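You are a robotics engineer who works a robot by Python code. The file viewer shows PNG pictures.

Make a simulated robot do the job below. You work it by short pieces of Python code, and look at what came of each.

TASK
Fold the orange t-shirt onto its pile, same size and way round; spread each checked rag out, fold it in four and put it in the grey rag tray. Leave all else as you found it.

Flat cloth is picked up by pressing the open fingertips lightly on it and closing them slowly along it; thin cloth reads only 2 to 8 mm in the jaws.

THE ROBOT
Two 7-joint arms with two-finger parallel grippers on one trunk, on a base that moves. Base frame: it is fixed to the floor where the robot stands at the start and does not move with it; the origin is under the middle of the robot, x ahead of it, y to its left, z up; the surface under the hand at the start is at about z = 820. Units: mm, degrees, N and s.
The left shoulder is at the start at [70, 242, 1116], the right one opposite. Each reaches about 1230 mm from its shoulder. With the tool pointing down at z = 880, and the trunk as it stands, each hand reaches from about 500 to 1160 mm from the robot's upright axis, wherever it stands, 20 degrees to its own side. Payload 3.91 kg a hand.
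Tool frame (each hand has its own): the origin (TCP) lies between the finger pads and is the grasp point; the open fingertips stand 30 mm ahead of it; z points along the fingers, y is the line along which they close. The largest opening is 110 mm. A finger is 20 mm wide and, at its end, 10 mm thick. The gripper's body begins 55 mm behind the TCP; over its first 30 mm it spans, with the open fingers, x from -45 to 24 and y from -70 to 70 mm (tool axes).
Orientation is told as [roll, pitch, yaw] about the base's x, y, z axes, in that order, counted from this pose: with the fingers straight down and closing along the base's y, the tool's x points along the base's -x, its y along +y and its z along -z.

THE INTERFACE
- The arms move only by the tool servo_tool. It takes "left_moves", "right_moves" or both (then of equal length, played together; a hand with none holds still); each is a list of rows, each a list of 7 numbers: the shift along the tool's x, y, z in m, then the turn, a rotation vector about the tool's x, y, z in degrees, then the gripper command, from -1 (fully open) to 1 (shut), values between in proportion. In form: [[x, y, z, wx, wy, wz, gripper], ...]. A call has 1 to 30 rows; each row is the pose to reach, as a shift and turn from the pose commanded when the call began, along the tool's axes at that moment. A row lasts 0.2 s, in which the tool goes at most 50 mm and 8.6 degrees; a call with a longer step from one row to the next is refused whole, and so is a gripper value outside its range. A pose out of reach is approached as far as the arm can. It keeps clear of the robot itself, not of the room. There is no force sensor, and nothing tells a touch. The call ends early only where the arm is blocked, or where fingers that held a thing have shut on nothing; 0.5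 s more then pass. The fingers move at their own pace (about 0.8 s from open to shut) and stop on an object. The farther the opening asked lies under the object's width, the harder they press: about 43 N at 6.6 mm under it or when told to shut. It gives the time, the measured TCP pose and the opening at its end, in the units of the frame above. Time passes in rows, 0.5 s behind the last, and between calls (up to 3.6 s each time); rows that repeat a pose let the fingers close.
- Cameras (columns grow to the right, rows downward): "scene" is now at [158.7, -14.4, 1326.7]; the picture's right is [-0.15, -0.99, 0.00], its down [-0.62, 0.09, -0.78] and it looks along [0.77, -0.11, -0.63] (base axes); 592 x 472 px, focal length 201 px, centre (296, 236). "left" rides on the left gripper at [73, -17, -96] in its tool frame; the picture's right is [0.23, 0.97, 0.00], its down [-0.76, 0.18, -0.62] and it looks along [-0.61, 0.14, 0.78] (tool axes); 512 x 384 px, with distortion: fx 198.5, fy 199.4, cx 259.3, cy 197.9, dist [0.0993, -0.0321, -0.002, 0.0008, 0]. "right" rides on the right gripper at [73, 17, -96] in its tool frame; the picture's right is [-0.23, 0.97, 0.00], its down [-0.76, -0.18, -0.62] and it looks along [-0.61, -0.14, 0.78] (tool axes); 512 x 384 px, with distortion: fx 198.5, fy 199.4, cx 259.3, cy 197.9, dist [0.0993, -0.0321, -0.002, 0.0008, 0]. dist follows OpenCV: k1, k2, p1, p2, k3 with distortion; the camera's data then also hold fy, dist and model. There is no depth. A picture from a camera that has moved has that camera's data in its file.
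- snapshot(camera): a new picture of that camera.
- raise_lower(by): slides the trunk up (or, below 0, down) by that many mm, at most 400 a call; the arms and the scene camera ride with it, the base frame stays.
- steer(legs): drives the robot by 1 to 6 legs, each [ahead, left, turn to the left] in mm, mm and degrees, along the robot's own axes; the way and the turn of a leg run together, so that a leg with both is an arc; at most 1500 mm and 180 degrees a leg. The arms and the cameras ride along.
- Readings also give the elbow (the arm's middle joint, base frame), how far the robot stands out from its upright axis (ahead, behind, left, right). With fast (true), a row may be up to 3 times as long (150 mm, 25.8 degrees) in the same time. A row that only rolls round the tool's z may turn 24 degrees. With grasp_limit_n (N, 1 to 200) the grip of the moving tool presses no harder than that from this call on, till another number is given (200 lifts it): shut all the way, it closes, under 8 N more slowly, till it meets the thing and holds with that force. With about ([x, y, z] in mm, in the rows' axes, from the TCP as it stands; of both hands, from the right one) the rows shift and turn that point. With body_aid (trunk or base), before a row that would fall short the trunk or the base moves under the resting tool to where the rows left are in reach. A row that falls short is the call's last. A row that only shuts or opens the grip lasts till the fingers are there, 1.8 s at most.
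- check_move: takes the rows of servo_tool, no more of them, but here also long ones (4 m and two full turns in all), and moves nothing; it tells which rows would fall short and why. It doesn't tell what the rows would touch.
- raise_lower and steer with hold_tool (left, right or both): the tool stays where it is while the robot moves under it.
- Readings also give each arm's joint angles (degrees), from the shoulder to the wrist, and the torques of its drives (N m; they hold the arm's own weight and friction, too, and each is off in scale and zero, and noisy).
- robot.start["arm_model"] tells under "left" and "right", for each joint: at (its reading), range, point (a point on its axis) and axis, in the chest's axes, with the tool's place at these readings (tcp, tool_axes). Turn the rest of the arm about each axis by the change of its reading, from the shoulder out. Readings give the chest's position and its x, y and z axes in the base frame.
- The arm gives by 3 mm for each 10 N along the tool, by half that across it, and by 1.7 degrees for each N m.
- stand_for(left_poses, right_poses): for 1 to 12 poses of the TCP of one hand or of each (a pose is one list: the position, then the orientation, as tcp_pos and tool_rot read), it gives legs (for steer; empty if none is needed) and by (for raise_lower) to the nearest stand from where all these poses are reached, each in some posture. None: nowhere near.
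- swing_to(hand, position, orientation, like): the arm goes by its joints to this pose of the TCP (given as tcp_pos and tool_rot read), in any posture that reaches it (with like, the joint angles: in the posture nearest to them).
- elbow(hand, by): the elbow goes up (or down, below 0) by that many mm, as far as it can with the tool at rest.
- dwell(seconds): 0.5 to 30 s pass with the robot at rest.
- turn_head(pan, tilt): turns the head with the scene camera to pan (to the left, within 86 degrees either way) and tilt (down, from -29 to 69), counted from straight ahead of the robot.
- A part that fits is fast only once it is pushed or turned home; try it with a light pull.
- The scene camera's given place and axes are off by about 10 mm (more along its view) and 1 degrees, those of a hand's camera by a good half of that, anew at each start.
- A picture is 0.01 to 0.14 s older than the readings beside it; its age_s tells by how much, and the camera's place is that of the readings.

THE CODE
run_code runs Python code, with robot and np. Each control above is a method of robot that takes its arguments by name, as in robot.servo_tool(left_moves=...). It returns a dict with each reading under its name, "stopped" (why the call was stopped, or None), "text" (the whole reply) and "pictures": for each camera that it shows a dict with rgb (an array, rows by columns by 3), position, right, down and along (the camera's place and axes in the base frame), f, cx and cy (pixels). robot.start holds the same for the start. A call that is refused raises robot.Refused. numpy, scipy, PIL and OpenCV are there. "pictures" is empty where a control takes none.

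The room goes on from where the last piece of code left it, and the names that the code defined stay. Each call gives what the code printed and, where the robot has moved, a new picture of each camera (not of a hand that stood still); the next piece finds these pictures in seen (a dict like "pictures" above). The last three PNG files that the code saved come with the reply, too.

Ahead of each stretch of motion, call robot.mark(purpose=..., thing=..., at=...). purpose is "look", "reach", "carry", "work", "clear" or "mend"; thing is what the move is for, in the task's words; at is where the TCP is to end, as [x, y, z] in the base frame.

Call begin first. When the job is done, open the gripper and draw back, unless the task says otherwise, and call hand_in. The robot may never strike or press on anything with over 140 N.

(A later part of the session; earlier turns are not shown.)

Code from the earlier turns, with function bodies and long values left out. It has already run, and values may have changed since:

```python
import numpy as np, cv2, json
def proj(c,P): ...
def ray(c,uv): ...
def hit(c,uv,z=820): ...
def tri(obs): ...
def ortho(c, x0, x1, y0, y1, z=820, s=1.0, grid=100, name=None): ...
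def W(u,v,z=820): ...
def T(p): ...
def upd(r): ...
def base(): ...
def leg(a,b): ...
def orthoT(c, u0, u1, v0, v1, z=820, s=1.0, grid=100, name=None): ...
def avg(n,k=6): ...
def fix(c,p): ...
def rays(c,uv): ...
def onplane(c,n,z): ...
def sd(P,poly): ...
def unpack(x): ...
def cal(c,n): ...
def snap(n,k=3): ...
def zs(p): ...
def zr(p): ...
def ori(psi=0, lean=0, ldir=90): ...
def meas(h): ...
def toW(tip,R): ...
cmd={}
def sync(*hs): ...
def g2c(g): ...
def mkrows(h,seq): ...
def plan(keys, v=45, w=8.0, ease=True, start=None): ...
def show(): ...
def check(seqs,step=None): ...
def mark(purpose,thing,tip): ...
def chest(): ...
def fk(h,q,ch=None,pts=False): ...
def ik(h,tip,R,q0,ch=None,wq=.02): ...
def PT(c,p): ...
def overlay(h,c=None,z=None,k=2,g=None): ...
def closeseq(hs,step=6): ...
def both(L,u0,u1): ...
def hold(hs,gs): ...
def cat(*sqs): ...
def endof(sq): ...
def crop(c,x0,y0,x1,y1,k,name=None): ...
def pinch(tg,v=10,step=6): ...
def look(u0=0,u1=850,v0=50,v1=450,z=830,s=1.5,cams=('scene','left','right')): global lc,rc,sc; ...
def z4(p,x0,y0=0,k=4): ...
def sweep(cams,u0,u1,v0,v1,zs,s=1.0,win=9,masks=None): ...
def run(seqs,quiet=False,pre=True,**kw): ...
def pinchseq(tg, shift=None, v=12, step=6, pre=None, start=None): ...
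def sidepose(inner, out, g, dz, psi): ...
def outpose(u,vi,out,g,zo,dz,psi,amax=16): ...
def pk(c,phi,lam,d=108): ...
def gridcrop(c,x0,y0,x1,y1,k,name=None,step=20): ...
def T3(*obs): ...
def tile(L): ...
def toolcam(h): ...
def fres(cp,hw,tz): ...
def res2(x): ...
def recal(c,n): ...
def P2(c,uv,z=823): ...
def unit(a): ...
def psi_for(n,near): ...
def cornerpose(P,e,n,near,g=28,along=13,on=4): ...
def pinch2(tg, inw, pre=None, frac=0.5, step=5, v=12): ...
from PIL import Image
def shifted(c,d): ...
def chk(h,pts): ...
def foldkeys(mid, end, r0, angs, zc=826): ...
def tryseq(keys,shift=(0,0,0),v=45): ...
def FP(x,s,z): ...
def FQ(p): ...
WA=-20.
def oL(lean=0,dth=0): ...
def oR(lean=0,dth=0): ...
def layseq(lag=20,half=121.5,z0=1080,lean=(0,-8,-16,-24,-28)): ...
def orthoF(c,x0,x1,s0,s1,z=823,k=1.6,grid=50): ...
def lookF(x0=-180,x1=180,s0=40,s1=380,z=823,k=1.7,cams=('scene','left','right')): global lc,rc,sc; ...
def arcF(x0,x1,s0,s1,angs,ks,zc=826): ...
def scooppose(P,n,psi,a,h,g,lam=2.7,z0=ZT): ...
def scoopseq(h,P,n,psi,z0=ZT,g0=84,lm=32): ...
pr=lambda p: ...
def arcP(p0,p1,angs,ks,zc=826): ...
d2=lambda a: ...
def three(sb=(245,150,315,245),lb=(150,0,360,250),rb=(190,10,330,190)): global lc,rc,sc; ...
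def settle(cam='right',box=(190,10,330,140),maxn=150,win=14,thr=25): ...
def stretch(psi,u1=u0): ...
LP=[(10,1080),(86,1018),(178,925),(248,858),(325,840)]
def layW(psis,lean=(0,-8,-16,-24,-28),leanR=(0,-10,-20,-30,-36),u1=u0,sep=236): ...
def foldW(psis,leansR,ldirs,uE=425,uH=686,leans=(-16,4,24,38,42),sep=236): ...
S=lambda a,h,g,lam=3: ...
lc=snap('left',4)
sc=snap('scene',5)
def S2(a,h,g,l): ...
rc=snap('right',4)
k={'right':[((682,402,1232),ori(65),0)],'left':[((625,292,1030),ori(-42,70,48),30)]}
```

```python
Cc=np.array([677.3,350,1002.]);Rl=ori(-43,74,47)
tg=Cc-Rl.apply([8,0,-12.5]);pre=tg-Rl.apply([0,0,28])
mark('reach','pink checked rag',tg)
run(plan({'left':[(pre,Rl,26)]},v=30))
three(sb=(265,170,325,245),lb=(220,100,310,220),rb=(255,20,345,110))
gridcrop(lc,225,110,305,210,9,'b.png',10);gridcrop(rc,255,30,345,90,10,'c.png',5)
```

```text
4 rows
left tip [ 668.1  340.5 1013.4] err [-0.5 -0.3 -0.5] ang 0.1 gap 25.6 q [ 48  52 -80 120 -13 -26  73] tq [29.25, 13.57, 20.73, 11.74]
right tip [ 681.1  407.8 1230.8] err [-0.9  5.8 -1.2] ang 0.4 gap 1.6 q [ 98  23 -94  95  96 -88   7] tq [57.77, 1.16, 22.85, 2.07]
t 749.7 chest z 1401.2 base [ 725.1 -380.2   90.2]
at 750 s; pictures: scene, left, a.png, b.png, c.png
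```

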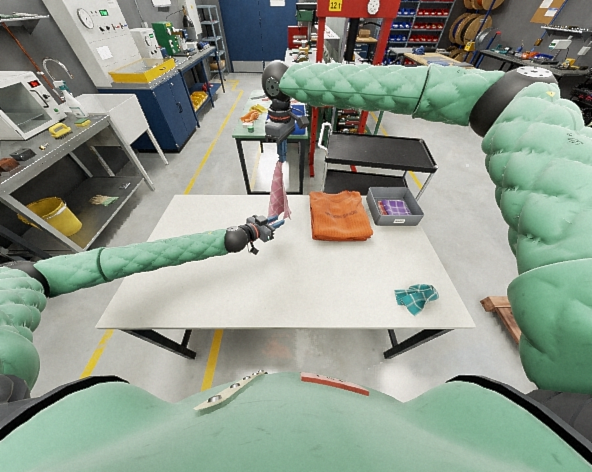

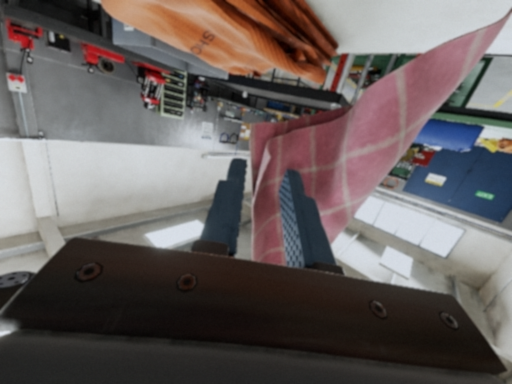

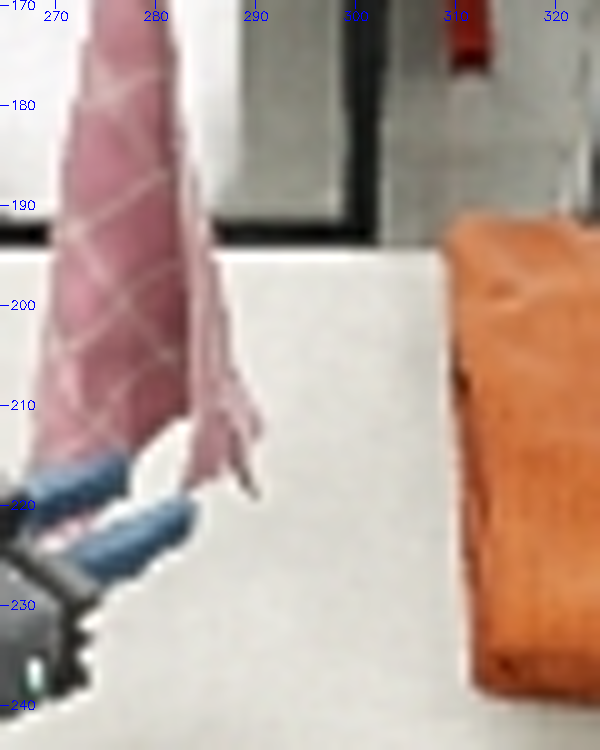

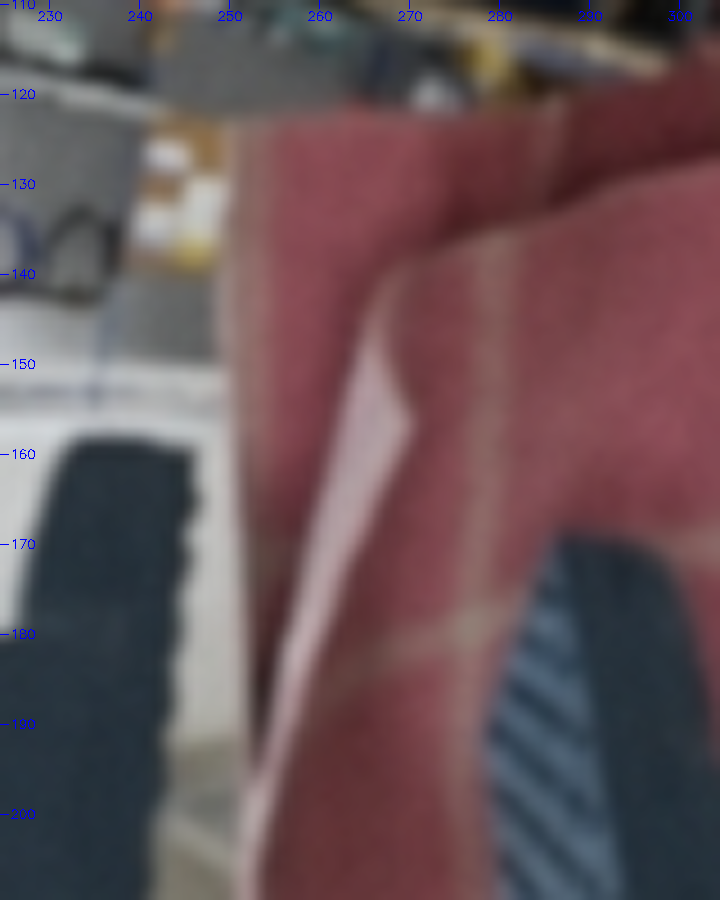

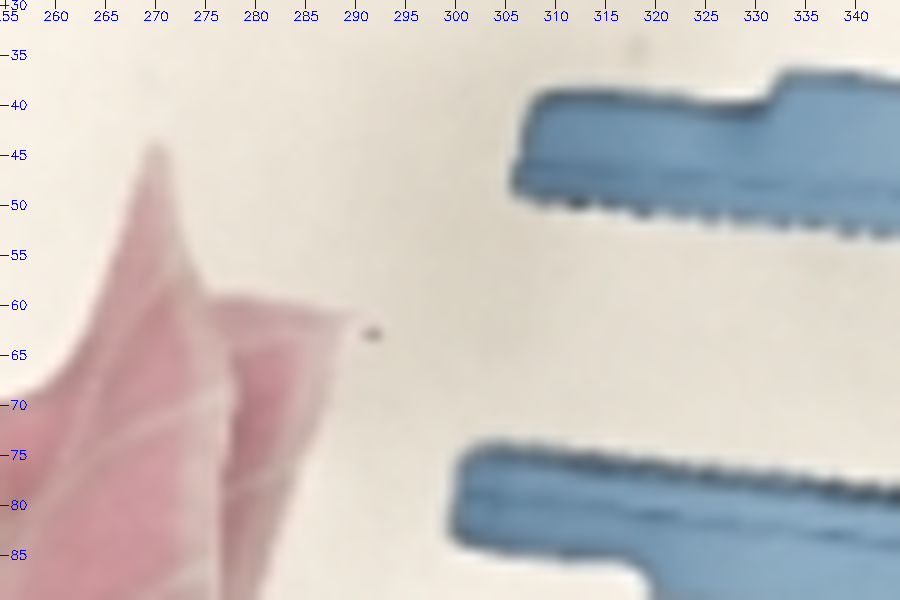

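```python
p,err=T3((lc,(271,156.5)),(rc,(292.5,62.5)));t,R=meas('left');d=R.inv().apply(p-t);print(p,err,d)
tg=cmd['left'][0]+Rl.apply([np.clip(d[0]-8,-3,3),np.clip(d[1]-2,-3,3),d[2]+12.5])
a=plan({'left':[(tg,Rl,21)]},v=16)
a['left']+=[(tg,Rl,0)]
run(a)
three(sb=(265,170,325,245),lb=(200,80,340,220),rb=(225,20,335,150))
```

```text
[ 674.4  352.1 1003.7] [1.6 1.6] [ 5.8  3.3 15. ]
3 rows
left tip [ 685.8  360.9 1008.2] err [-0.3 -0.5 -0.3] ang 0.3 gap 1.6 q [ 49  49 -80 117 -11 -26  73] tq [31.24, 11.77, 20.22, 11.46]
right tip [ 681.1  407.9 1230.8] err [-0.9  5.9 -1.2] ang 0.4 gap 1.6 q [ 98  23 -94  95  96 -88   7] tq [56.96, 0.98, 22.73, 1.64]
t 751.5 chest z 1401.2 base [ 725.1 -380.3   90.2]
at 752 s; pictures: scene, left, a.png, b.png, c.png
```

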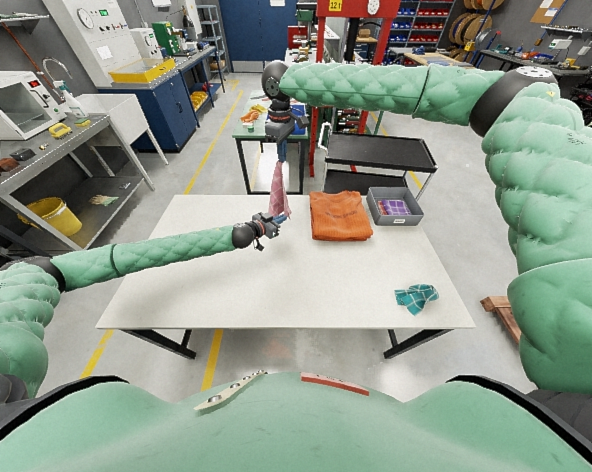

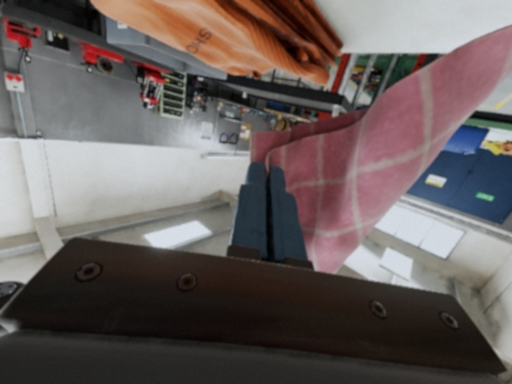

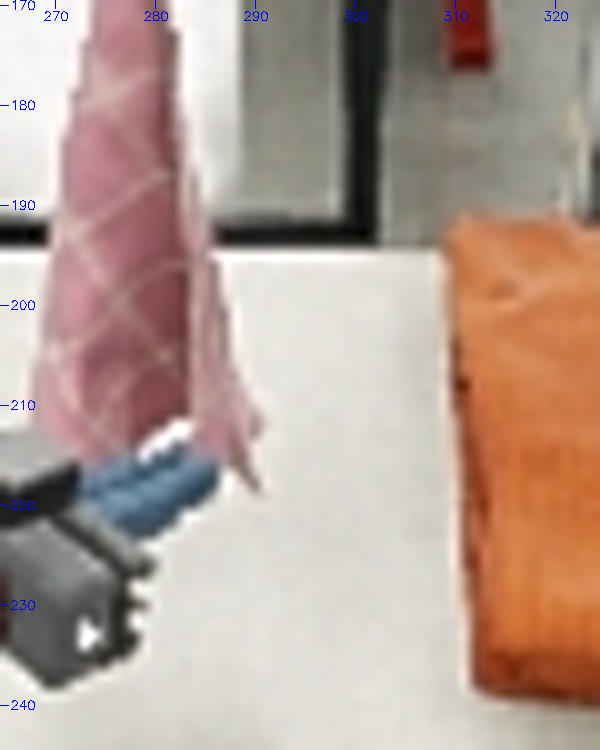

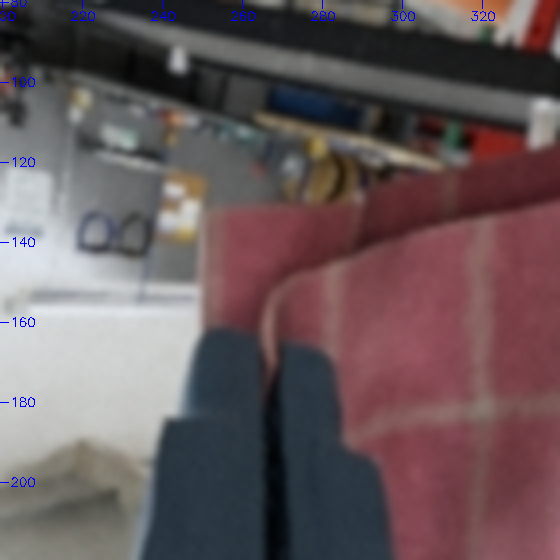

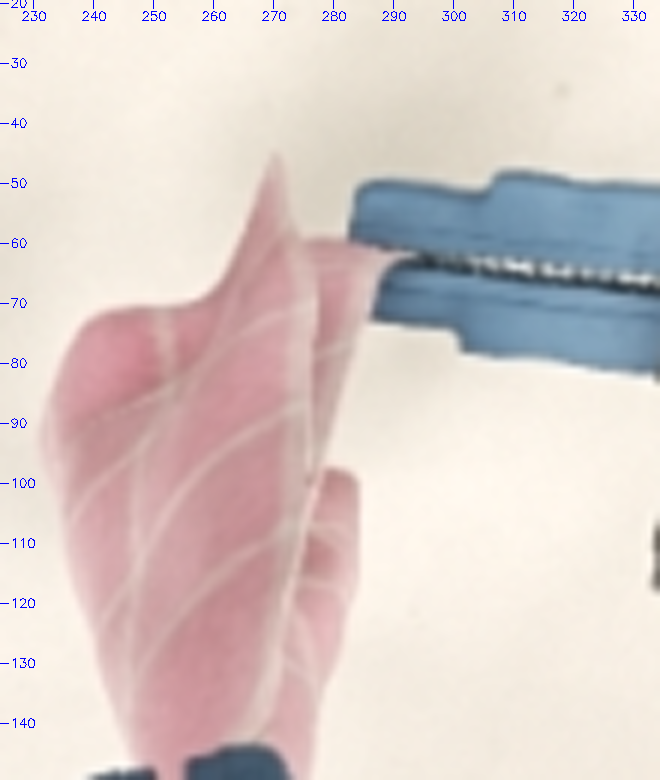

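```python
sync('right');cmd['right']=(cmd['right'][0],ori(65))
HF=120.5
k={'left':[((610,310,1030),ori(-58,58,32),0),((490,265,1065),ori(-85,32,5),0),(FP(-HF,0,1102)+[25,10,0],ori(-106,7,-16),0),(FP(-HF,0,1108),oL(0),0)],
   'right':[((680,360,1222),ori(66),0),((655,270,1195),ori(68),0),(FP(HF,0,1125)+[14,25,0],ori(70),0),(FP(HF,0,1108),oR(0),0)]}
sq=plan(k,v=36);print(max(np.linalg.norm(a[0]-b[0]) for a,b in zip(sq['left'],sq['right'])))
check(cat(sq,plan({h:[(FP(x,s,z),o(l),0) for (s,z),l in zip(LP,(0,-8,-16,-24,-28))] for h,x,o in (('left',-HF,oL),('right',HF,oR))},start=endof(sq))))
mark('work','pink checked rag',FP(HF,0,1108))
run(sq)
sc=snap('scene',1);lc=snap('left',1);rc=snap('right',1)
crop(sc,130,170,300,330,5,'a.png')
```

```text
241.00000000000003
26 rows: every row is in reach
14 rows
left tip [ 371.3  235.3 1108.2] err [-0.5 -0.9  0.2] ang 0.4 gap 1.6 q [ 72  69 -77 125  82 -90 -55] tq [26.97, 9.36, 22.02, 4.24]
right tip [ 596.1  153.2 1108.3] err [-2.1 -0.6  0.3] ang 0.7 gap 1.6 q [  92   17 -100  120   86  -81   34] tq [49.71, 1.55, 21.39, 5.06]
t 757.2 chest z 1400.6 base [ 725.1 -380.3   90.2]
at 758 s; pictures: scene, right, left, a.png
```

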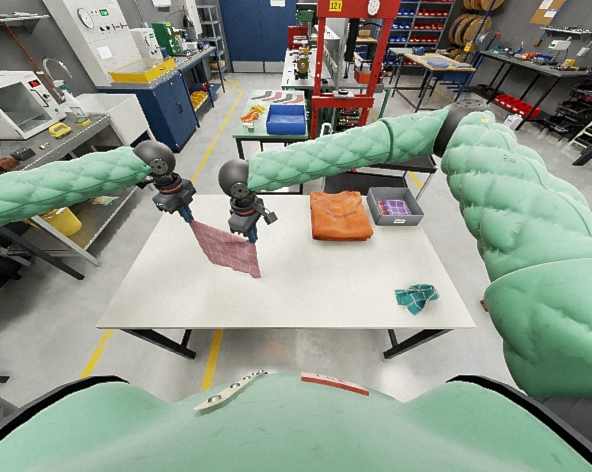

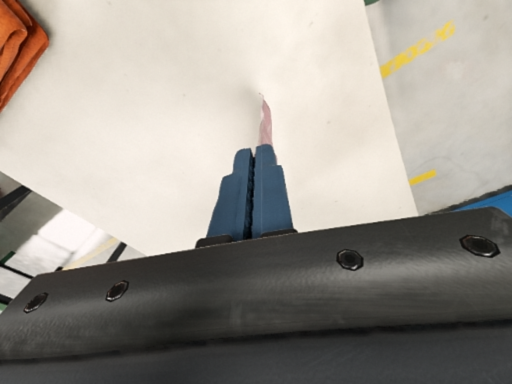

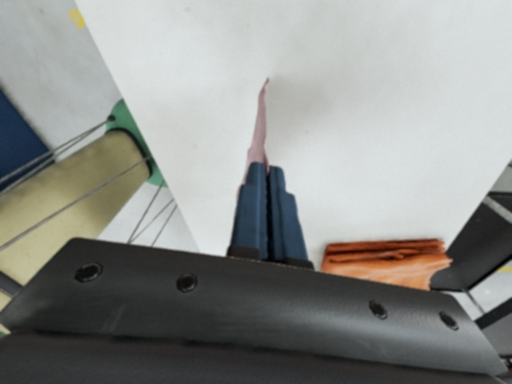

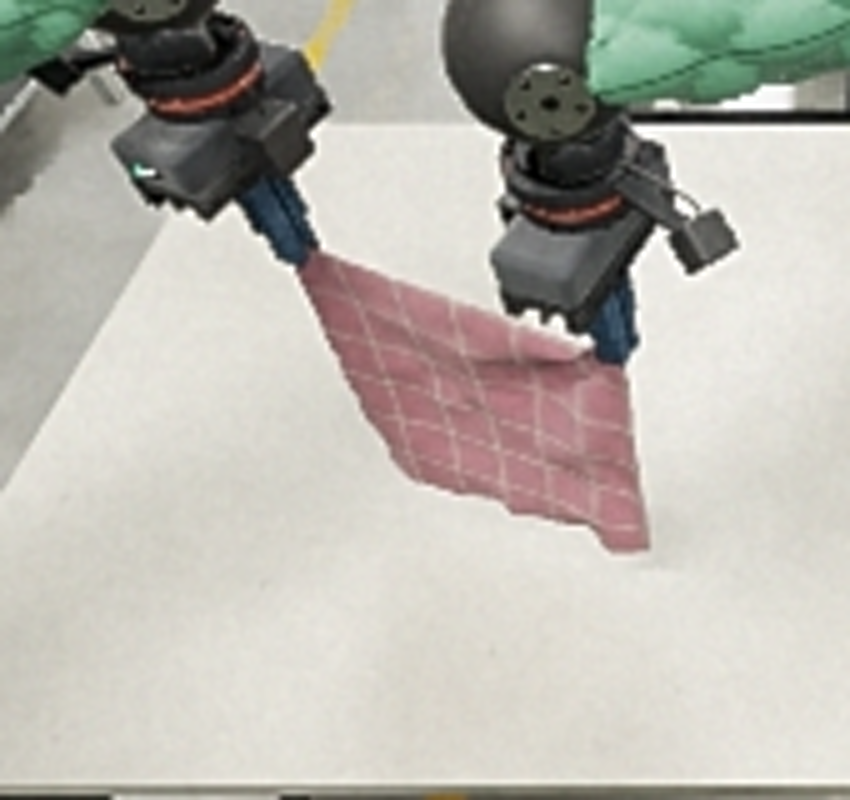

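```python
mark('work','pink checked rag',FP(122,331,840))
run(layseq(-6,half=122))
lookF()
crop(rc,100,0,420,260,3,'b.png')
```

```text
16 rows
left tip [482.3 541.3 839.8] err [ 0.8 -0.8 -0.2] ang 0.1 gap 1.6 q [ 68  17 -88  41  81 -99 -85] tq [54.63, 2.14, 15.43, 4.19]
right tip [714.7 463.6 840.5] err [ 1.9 -0.7  0.5] ang 0.4 gap 1.6 q [ 71  14 -97  57 106 -82 -30] tq [60.65, -0.32, 18.73, 5.99]
t 763.2 chest z 1400.7 base [ 725.1 -380.2   90.2]
at 763 s; pictures: scene, right, left, a.png, b.png
```

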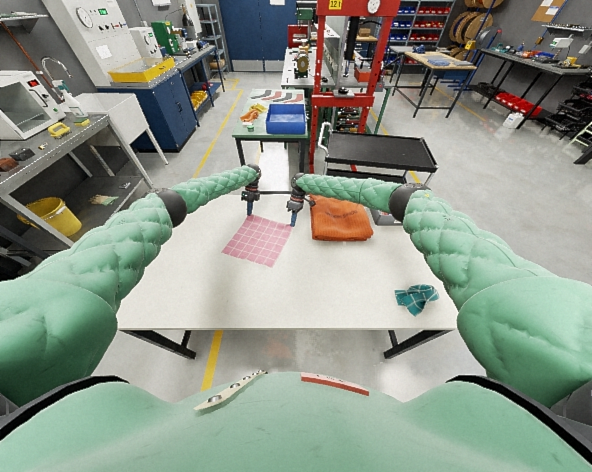

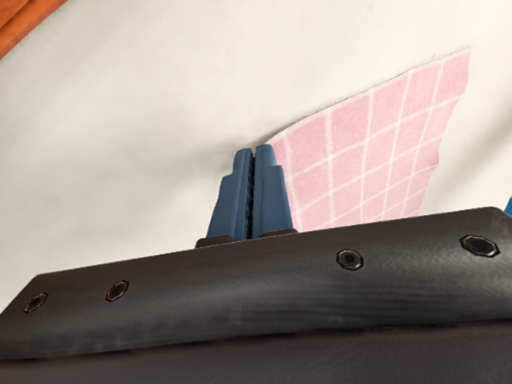

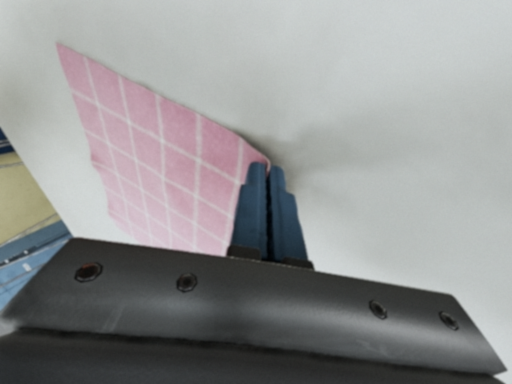

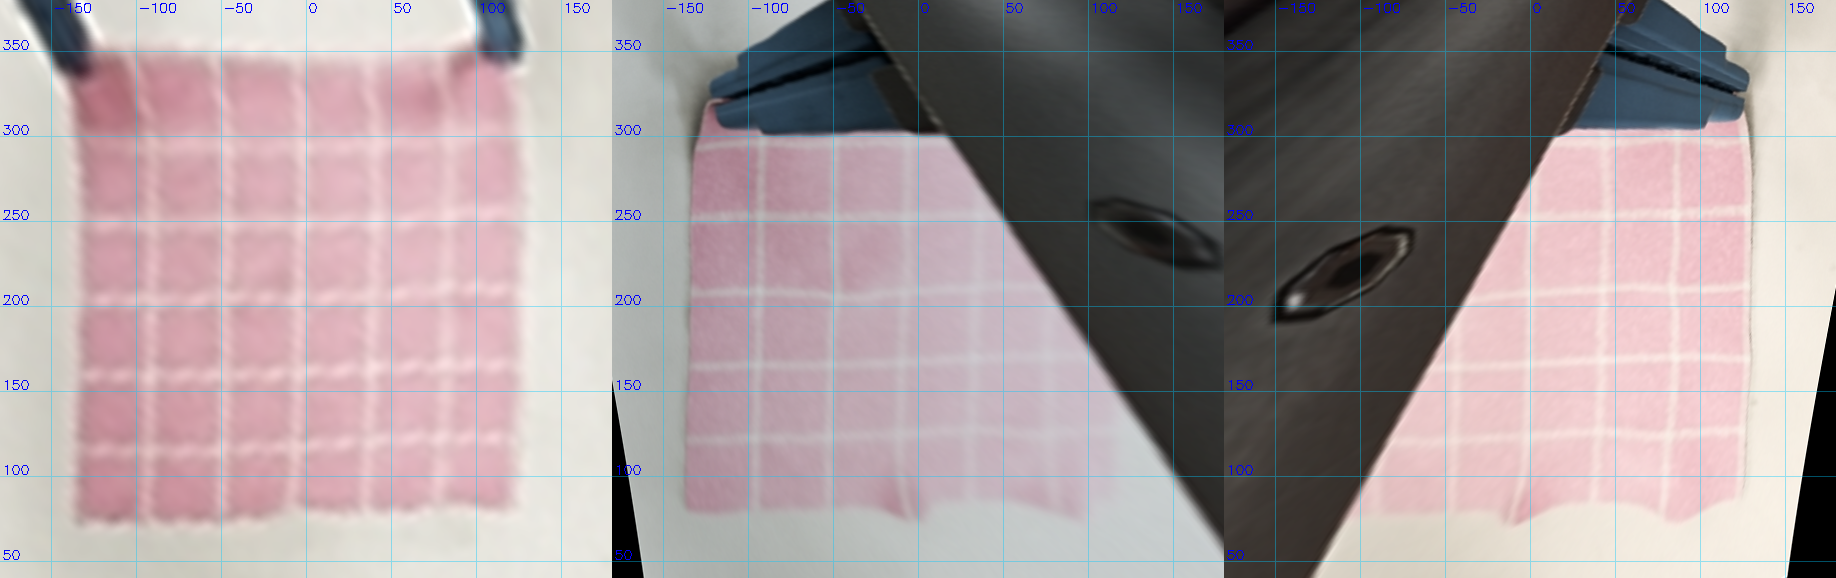

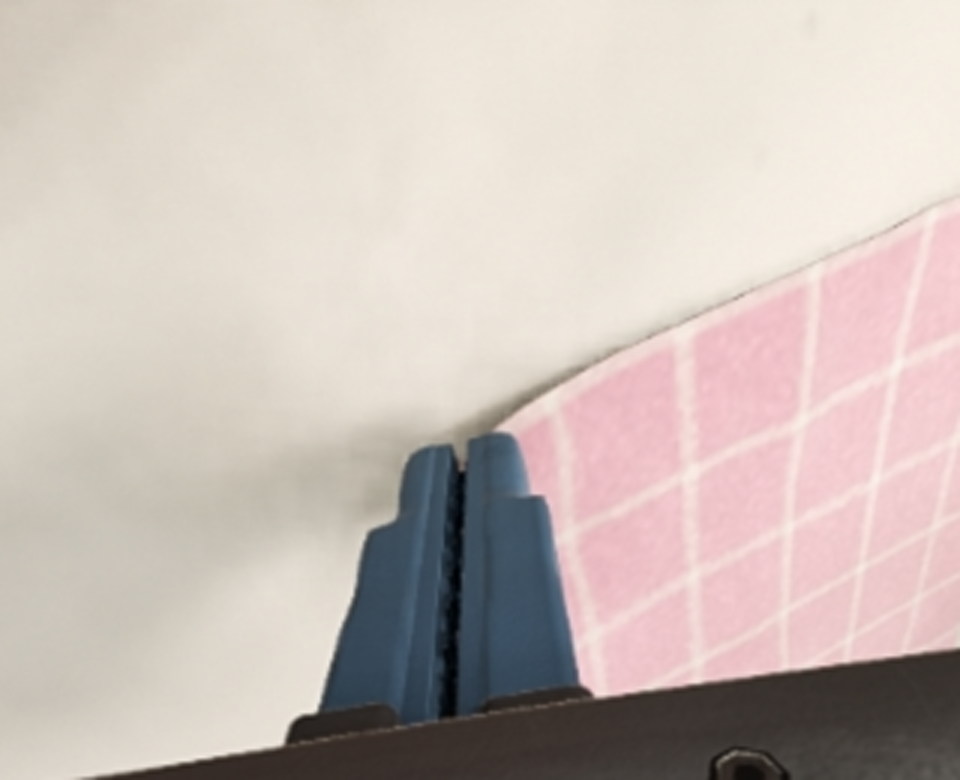

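```python
AN=[42,90,135,163];KS=[.93,.88,.93,.99];LE=(-16,4,24,38,42)
pl=arcF(-123,-127.5,326,90,AN,KS)+[FP(-127.5,90.5,837.5)]
pr=arcF(121,116.5,335,89,AN,KS)+[FP(116.5,90,837)]
k={'left':[(p,oL(l),0) for p,l in zip(pl,LE)],'right':[(p,oR(l),0) for p,l in zip(pr,LE)]}
mark('work','pink checked rag',pr[-1])
run(plan(k,v=[30,30,30,24,14]))
lookF(s0=30,s1=270,z=825)
Image.fromarray(np.vstack([crop(c,100,40,420,260,2) for c in (lc,rc)])).save('b.png')
```

```text
15 rows
left tip [395.9 323.7 837.7] err [-0.2  0.1  0.2] ang 0.2 gap 1.6 q [ 41  64 -78 113  21 -37 -35] tq [24.69, 22.75, 20.06, 9.52]
right tip [624.5 239.5 837.5] err [-0.8 -0.2  0.5] ang 0.6 gap 1.6 q [  78    6 -125  106   35  -91   50] tq [48.11, -1.18, 18.41, 9.09]
t 767.5 chest z 1400.5 base [ 725.1 -380.3   90.2]
at 768 s; pictures: scene, right, left, a.png, b.png
```

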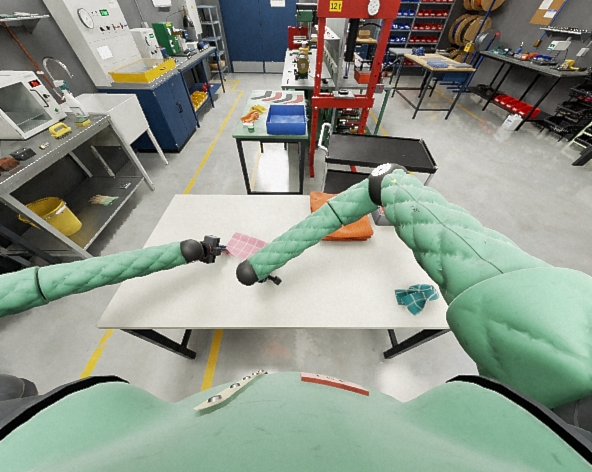

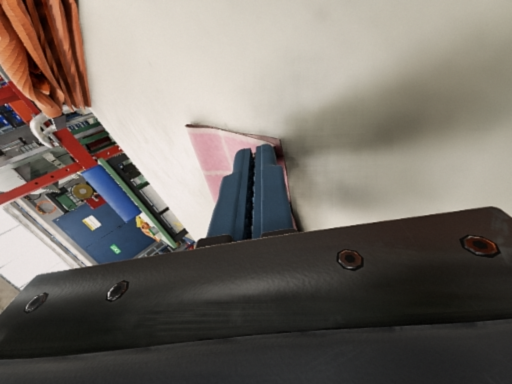

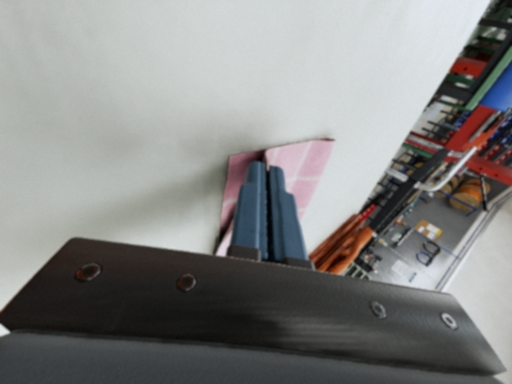

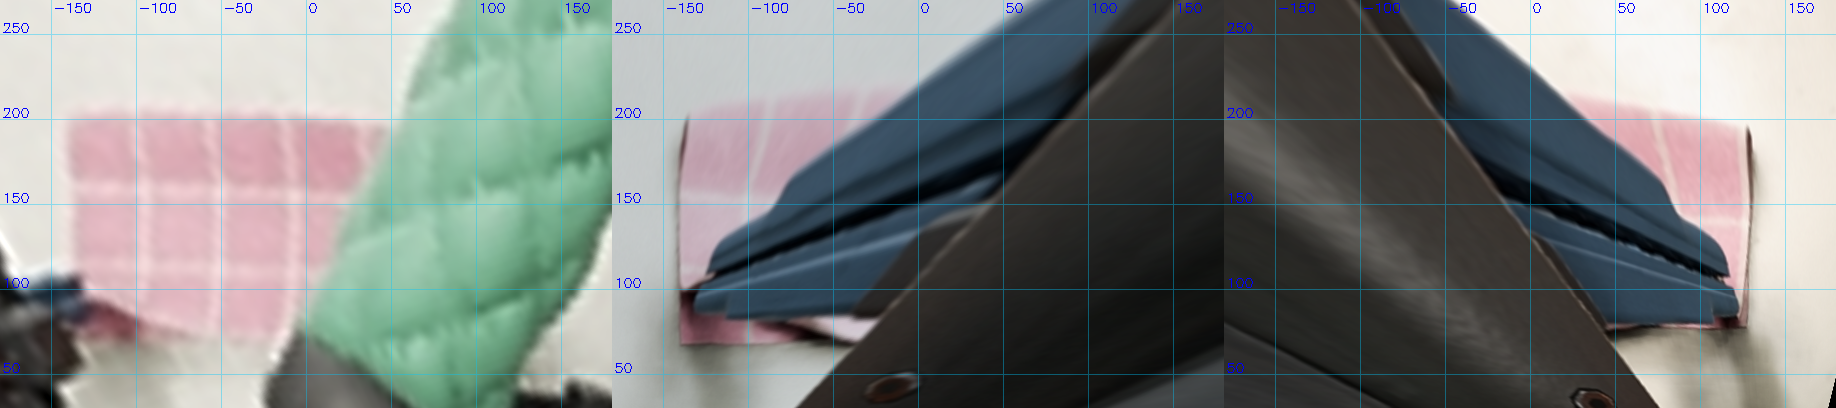

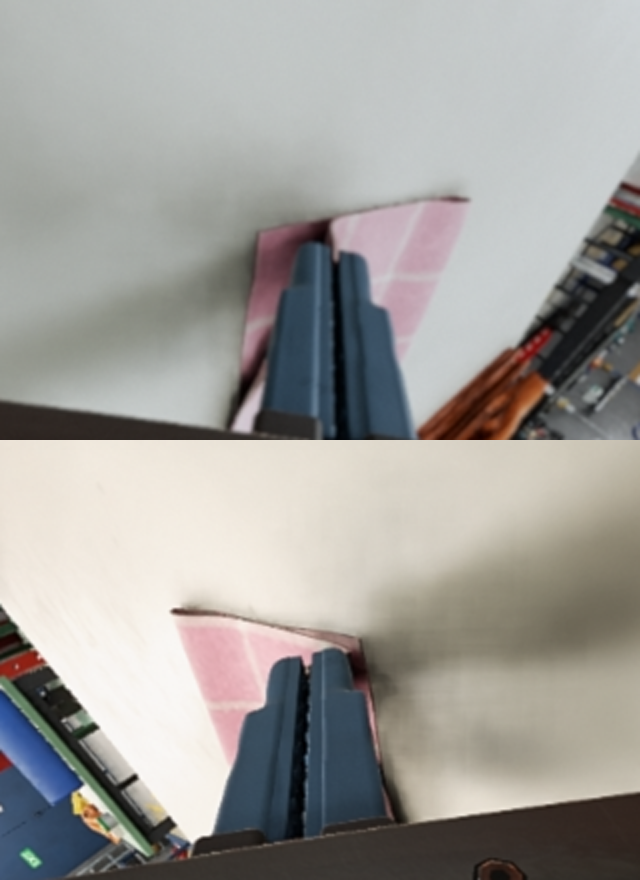

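```python
import inspect
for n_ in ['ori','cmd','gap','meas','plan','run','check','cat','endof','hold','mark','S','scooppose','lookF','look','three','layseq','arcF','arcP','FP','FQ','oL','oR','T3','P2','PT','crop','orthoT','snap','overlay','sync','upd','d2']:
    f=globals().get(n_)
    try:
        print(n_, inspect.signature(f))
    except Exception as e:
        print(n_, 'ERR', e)
print(AN,KS,LE)
show()
```

```text
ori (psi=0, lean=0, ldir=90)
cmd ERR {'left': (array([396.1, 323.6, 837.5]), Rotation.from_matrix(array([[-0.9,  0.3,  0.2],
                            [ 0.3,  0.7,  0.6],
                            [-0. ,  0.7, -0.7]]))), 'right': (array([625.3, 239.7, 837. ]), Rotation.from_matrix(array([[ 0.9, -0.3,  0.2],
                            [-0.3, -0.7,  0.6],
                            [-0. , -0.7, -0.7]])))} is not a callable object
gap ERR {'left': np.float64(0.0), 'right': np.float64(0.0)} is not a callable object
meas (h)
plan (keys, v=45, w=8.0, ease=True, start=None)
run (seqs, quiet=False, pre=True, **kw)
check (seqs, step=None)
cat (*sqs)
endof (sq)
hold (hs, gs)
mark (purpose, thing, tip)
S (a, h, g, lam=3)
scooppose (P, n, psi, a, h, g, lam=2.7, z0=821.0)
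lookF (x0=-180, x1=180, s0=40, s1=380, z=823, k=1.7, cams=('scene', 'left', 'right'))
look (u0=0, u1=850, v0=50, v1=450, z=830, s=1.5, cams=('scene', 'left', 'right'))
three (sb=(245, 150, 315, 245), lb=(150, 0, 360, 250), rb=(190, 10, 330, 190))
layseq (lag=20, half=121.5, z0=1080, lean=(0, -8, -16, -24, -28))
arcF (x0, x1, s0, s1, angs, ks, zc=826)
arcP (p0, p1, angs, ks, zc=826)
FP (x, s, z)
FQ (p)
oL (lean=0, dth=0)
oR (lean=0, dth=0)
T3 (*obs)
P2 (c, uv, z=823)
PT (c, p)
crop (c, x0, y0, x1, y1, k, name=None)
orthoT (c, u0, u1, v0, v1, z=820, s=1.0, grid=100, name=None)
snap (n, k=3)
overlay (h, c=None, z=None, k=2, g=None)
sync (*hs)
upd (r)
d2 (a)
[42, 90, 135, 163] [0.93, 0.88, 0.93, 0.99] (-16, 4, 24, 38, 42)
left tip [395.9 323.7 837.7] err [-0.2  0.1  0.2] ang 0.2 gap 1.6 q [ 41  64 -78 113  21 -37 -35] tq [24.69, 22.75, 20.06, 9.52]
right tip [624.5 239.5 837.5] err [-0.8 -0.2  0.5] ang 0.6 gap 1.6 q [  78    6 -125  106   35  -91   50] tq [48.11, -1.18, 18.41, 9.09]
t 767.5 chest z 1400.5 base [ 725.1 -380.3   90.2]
at 768 s; pictures: none, as the robot has not moved
```

```python
lookF(-180,180,30,260,k=2.2)
```

```text
at 768 s; pictures: none, as the robot has not moved
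```

```python
import os,glob,time
print(os.getcwd())
fs=sorted(glob.glob('*.png'),key=os.path.getmtime)[-6:]
print([(f,time.time()-os.path.getmtime(f)) for f in fs])
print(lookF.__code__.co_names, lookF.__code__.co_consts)
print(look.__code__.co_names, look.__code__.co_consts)
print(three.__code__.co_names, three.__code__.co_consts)
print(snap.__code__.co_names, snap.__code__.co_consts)
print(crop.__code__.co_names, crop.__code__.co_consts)
```

```text
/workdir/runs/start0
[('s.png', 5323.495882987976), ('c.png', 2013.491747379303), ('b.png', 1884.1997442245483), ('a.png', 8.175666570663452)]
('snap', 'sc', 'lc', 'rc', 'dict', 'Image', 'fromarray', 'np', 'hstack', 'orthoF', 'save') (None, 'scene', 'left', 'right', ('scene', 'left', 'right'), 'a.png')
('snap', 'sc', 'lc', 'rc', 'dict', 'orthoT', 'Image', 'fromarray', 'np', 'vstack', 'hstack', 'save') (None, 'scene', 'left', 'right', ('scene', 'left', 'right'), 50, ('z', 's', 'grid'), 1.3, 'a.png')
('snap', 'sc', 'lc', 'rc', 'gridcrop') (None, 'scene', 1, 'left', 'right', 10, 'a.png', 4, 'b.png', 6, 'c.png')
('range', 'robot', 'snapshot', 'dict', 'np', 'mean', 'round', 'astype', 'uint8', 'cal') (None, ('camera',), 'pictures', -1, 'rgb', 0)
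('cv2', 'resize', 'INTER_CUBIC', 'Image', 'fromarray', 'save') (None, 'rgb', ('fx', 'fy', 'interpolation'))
at 768 s; pictures: none, as the robot has not moved
```

View /workdir/runs/start0/a.png

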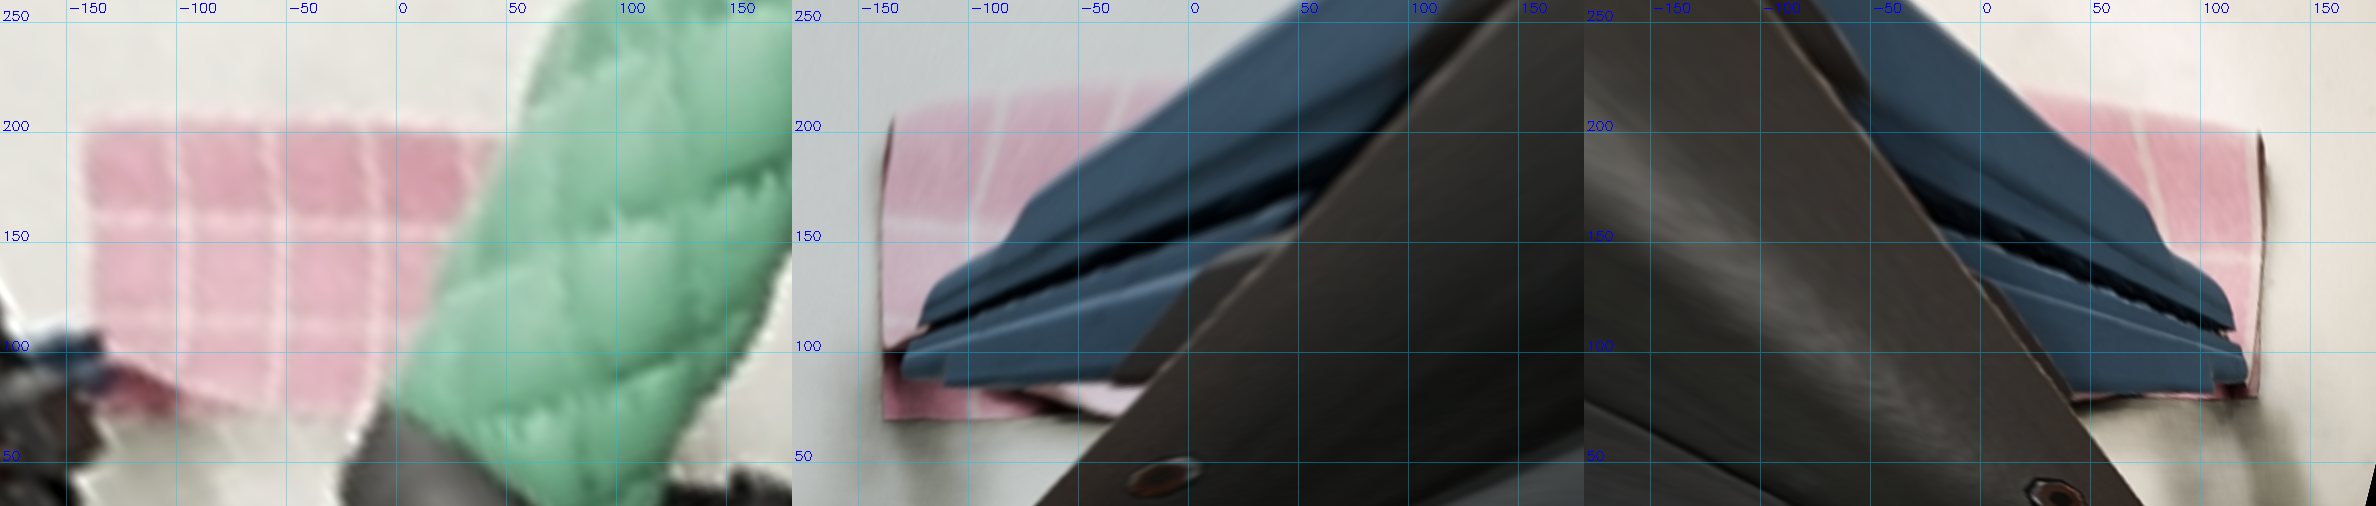

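```python
import dis,io
def src(f):
    s=io.StringIO(); 
    out=[]
    for i in dis.get_instructions(f):
        if i.opname in('CACHE','PRECALL','RESUME','PUSH_NULL','COPY','SWAP','NOP'): continue
        a=i.argrepr
        if hasattr(i.argval,'co_code'): a='<'+src(i.argval)+'>'
        op=i.opname.replace('LOAD_','').replace('FAST','').replace('GLOBAL','').replace('CONST','').replace('DEREF','').replace('BINARY_','').replace('METHOD','.').replace('ATTR','.').replace('STORE_','=').replace('BUILD_','B')
        out.append((op+(':' if op and a else '')+a.replace('NULL + ','')))
    return ' '.join(out)
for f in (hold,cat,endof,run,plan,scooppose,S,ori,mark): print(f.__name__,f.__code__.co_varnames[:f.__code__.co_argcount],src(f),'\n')
```

```text
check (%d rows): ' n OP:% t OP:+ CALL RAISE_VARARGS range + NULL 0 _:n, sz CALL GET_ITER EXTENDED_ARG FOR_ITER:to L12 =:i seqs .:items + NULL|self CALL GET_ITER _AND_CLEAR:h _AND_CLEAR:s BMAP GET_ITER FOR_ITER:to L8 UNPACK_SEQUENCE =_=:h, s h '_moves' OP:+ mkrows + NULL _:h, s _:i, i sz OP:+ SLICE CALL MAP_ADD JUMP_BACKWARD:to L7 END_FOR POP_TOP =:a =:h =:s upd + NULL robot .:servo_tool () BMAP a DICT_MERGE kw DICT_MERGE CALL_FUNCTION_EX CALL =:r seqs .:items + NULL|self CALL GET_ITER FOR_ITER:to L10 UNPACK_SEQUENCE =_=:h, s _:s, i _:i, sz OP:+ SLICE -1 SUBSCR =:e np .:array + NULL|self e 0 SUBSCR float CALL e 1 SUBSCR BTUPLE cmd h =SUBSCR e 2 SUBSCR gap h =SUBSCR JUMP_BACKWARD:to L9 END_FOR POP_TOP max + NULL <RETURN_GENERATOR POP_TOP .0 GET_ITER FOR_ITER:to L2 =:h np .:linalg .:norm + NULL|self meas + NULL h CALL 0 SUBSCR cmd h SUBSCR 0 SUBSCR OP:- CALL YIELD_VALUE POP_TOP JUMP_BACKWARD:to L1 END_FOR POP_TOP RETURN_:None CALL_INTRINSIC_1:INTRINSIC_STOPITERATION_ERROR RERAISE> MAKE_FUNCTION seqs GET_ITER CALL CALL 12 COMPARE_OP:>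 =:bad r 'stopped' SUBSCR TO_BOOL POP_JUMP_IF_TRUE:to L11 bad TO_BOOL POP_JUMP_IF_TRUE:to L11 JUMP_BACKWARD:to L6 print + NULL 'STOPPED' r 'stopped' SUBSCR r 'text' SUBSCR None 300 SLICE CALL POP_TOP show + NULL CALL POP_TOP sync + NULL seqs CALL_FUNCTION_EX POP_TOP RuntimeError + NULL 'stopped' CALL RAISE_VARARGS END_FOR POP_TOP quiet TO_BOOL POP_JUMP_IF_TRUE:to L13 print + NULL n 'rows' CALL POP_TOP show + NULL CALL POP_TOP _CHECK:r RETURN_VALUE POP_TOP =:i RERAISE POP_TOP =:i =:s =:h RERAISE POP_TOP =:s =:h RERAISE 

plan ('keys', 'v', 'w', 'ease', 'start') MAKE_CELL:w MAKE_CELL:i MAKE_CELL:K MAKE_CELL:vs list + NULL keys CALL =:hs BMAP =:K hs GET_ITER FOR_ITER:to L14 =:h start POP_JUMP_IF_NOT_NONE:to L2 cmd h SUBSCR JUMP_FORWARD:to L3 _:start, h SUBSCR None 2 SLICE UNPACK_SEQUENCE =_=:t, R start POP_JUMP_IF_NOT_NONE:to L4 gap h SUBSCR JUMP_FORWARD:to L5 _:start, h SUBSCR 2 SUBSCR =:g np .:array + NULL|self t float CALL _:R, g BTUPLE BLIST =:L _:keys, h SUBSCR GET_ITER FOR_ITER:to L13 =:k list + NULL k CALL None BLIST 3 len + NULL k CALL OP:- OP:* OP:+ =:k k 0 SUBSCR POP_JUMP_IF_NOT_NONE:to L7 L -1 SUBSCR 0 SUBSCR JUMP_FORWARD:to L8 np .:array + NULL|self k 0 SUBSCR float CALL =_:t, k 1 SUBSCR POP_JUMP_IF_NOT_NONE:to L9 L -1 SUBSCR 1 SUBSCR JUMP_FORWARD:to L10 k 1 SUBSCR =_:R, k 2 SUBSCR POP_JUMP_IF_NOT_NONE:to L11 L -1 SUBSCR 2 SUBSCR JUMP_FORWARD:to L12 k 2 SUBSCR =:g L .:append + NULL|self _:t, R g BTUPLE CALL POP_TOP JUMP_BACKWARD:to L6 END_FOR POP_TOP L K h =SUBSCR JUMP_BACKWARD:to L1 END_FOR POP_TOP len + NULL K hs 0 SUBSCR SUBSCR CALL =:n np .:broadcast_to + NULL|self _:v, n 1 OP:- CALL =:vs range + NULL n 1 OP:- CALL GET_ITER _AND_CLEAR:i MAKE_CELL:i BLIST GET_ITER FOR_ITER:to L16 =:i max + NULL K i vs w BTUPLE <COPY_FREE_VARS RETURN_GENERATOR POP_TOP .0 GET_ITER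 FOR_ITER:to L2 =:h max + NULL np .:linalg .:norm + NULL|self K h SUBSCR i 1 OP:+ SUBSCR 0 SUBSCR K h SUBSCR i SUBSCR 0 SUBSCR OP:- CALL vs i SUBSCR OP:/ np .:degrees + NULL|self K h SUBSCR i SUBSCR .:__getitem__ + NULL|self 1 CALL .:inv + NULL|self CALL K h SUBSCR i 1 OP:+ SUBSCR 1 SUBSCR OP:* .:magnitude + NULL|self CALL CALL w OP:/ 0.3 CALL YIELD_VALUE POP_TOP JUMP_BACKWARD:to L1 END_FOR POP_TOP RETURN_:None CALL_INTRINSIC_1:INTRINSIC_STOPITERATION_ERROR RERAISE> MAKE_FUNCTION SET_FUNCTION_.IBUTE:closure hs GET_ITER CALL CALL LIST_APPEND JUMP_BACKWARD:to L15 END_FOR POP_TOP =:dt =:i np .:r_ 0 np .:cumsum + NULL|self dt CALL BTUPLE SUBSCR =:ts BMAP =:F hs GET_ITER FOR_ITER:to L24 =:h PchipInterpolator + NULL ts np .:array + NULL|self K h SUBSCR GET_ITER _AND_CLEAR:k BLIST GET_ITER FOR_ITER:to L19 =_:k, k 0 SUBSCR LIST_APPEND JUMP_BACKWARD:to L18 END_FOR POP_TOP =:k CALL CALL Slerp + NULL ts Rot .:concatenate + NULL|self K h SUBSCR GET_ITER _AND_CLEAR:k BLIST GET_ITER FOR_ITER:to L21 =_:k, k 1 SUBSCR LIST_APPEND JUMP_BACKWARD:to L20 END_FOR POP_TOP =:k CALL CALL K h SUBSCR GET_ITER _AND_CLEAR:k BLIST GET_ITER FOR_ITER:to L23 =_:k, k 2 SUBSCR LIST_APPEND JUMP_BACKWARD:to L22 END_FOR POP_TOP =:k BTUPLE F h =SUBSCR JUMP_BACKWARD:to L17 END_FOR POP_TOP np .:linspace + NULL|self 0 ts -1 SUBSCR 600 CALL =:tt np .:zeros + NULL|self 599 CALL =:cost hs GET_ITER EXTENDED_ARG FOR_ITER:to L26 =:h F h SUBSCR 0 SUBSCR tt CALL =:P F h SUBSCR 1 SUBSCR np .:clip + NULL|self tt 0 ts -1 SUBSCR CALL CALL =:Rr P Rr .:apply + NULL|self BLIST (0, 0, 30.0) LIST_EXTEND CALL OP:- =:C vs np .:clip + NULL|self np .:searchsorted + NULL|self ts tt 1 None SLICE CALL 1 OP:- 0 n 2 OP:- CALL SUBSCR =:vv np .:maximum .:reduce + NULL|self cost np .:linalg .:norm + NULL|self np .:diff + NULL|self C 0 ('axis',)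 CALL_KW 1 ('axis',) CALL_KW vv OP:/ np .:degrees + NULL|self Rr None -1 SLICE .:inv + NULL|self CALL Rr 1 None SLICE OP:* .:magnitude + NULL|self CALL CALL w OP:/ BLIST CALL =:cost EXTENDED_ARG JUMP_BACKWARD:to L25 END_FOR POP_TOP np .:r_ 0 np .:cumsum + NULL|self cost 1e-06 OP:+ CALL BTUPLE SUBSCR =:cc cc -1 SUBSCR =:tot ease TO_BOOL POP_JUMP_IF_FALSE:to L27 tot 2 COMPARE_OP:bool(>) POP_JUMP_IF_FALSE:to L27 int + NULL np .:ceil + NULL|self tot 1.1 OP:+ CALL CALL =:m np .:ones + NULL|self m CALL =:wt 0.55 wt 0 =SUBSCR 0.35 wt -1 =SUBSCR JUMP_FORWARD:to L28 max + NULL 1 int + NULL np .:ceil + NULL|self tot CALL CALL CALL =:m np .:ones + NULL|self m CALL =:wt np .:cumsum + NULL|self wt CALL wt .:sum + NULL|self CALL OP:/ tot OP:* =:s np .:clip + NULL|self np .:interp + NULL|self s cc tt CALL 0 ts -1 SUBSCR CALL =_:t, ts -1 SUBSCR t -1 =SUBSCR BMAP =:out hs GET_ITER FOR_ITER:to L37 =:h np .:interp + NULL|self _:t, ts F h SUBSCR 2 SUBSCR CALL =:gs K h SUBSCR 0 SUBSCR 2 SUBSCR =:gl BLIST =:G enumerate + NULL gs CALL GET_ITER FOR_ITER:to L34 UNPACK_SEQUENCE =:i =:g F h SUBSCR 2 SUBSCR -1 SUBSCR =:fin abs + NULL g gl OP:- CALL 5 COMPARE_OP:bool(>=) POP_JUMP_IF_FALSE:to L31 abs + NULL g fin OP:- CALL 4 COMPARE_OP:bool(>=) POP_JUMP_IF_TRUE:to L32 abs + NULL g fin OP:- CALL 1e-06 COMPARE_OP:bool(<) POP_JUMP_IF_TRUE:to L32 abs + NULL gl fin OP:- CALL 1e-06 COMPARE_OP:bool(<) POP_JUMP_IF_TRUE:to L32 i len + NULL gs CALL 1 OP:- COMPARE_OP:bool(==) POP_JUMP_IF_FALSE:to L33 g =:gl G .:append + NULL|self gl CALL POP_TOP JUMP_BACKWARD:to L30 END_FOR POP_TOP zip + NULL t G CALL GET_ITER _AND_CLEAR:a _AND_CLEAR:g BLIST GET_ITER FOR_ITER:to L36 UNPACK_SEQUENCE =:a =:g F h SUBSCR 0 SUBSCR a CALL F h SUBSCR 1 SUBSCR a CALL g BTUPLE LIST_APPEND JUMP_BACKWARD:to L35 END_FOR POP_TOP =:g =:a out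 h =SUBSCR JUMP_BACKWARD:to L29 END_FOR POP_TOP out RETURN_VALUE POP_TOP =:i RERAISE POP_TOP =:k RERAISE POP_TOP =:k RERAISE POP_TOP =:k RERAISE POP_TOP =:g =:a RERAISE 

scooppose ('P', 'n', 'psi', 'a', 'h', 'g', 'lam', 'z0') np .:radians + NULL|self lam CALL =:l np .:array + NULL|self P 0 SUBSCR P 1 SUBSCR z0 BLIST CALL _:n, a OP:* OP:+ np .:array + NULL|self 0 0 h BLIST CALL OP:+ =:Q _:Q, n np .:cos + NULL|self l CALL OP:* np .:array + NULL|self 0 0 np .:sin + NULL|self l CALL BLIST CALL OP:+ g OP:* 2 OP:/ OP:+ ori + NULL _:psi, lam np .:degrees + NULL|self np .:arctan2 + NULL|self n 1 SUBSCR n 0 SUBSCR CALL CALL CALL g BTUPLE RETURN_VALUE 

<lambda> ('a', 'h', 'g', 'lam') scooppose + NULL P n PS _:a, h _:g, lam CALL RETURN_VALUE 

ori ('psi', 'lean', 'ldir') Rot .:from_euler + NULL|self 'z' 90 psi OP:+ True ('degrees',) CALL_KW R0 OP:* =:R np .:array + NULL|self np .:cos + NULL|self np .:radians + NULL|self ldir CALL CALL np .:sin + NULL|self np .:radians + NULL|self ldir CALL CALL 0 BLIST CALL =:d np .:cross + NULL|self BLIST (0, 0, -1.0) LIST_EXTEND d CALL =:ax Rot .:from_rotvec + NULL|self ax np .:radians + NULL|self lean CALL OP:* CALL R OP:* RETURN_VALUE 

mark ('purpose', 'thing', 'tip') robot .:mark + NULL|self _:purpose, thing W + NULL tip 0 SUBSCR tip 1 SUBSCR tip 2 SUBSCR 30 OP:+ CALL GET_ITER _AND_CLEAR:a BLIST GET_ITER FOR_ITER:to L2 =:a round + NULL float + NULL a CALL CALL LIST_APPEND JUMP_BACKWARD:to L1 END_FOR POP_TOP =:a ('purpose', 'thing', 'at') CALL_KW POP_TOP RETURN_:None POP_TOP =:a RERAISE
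at 768 s; pictures: none, as the robot has not moved
```

```python
print(src(hold)[:700]); print(src(cat)[:600]); print(src(endof)[:400])
s1=plan({'left':[(FP(-128.5,82,836.5),oL(42),0)],'right':[(FP(116.5,89,836.5),oR(42),0)]},v=10)
print(len(s1['left']))
```

```text
hs GET_ITER _AND_CLEAR:h _AND_CLEAR:g BMAP GET_ITER FOR_ITER:to L4 =_:h, h gs GET_ITER _AND_CLEAR:g BLIST GET_ITER FOR_ITER:to L3 =:g cmd h SUBSCR 0 SUBSCR cmd h SUBSCR 1 SUBSCR g BTUPLE LIST_APPEND JUMP_BACKWARD:to L2 END_FOR POP_TOP =:g MAP_ADD JUMP_BACKWARD:to L1 END_FOR POP_TOP =:g =:h RETURN_VALUE POP_TOP =:g RERAISE POP_TOP =:g =:h RERAISE
sqs 0 SUBSCR GET_ITER _AND_CLEAR:h _AND_CLEAR:s BMAP GET_ITER FOR_ITER:to L4 =_:h, h sum + NULL sqs GET_ITER _AND_CLEAR:s BLIST GET_ITER FOR_ITER:to L3 =_:s, s h SUBSCR LIST_APPEND JUMP_BACKWARD:to L2 END_FOR POP_TOP =:s BLIST CALL MAP_ADD JUMP_BACKWARD:to L1 END_FOR POP_TOP =:s =:h RETURN_VALUE POP_TOP =:s RERAISE POP_TOP =:s =:h RERAISE
sq .:items + NULL|self CALL GET_ITER _AND_CLEAR:h _AND_CLEAR:s BMAP GET_ITER FOR_ITER:to L2 UNPACK_SEQUENCE =_=:h, s _:h, s -1 SUBSCR MAP_ADD JUMP_BACKWARD:to L1 END_FOR POP_TOP =:s =:h RETURN_VALUE POP_TOP =:s =:h RERAISE
1
at 768 s; pictures: none, as the robot has not moved
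```

```python
P=FP(-139,135,821)[:2]; n=d2(WA); PS=WA
print(P,n)
e=endof(s1)
s2={h:[(e[h][0],e[h][1],20)]*2 for h in e}
s3=plan({'left':[(FP(-130,68,837),oL(42),20),(FP(-132,52,840),oL(42),20),(FP(-142,35,870),oL(42),20)],
         'right':[(FP(118,75,837),oR(42),20),(FP(120,59,840),oR(42),20),(FP(112,45,870),oR(38),20)]},v=[10,16,30],start=endof(s2),ease=False)
hv=S(-6,75,84)
s4=plan({'left':[(FP(-230,10,930),oL(42),30),(FP(-300,-20,980),ori(60,42,45),40)],
         'right':[(FP(30,70,930),ori(-75,20,70),50),hv]},start=endof(s3))
for s in (s1,s2,s3,s4): print(len(s['left']))
print(check(cat(s1,s2,s3,s4)))
```

```text
[400.6 369.4] [ 0.9 -0.3  0. ]
1
2
4
42
49 rows: every row is in reach
{'stopped': None, 'text': 'every row is in reach', 'every row is in reach': '', 'pictures': {}}
at 768 s; pictures: scene
```

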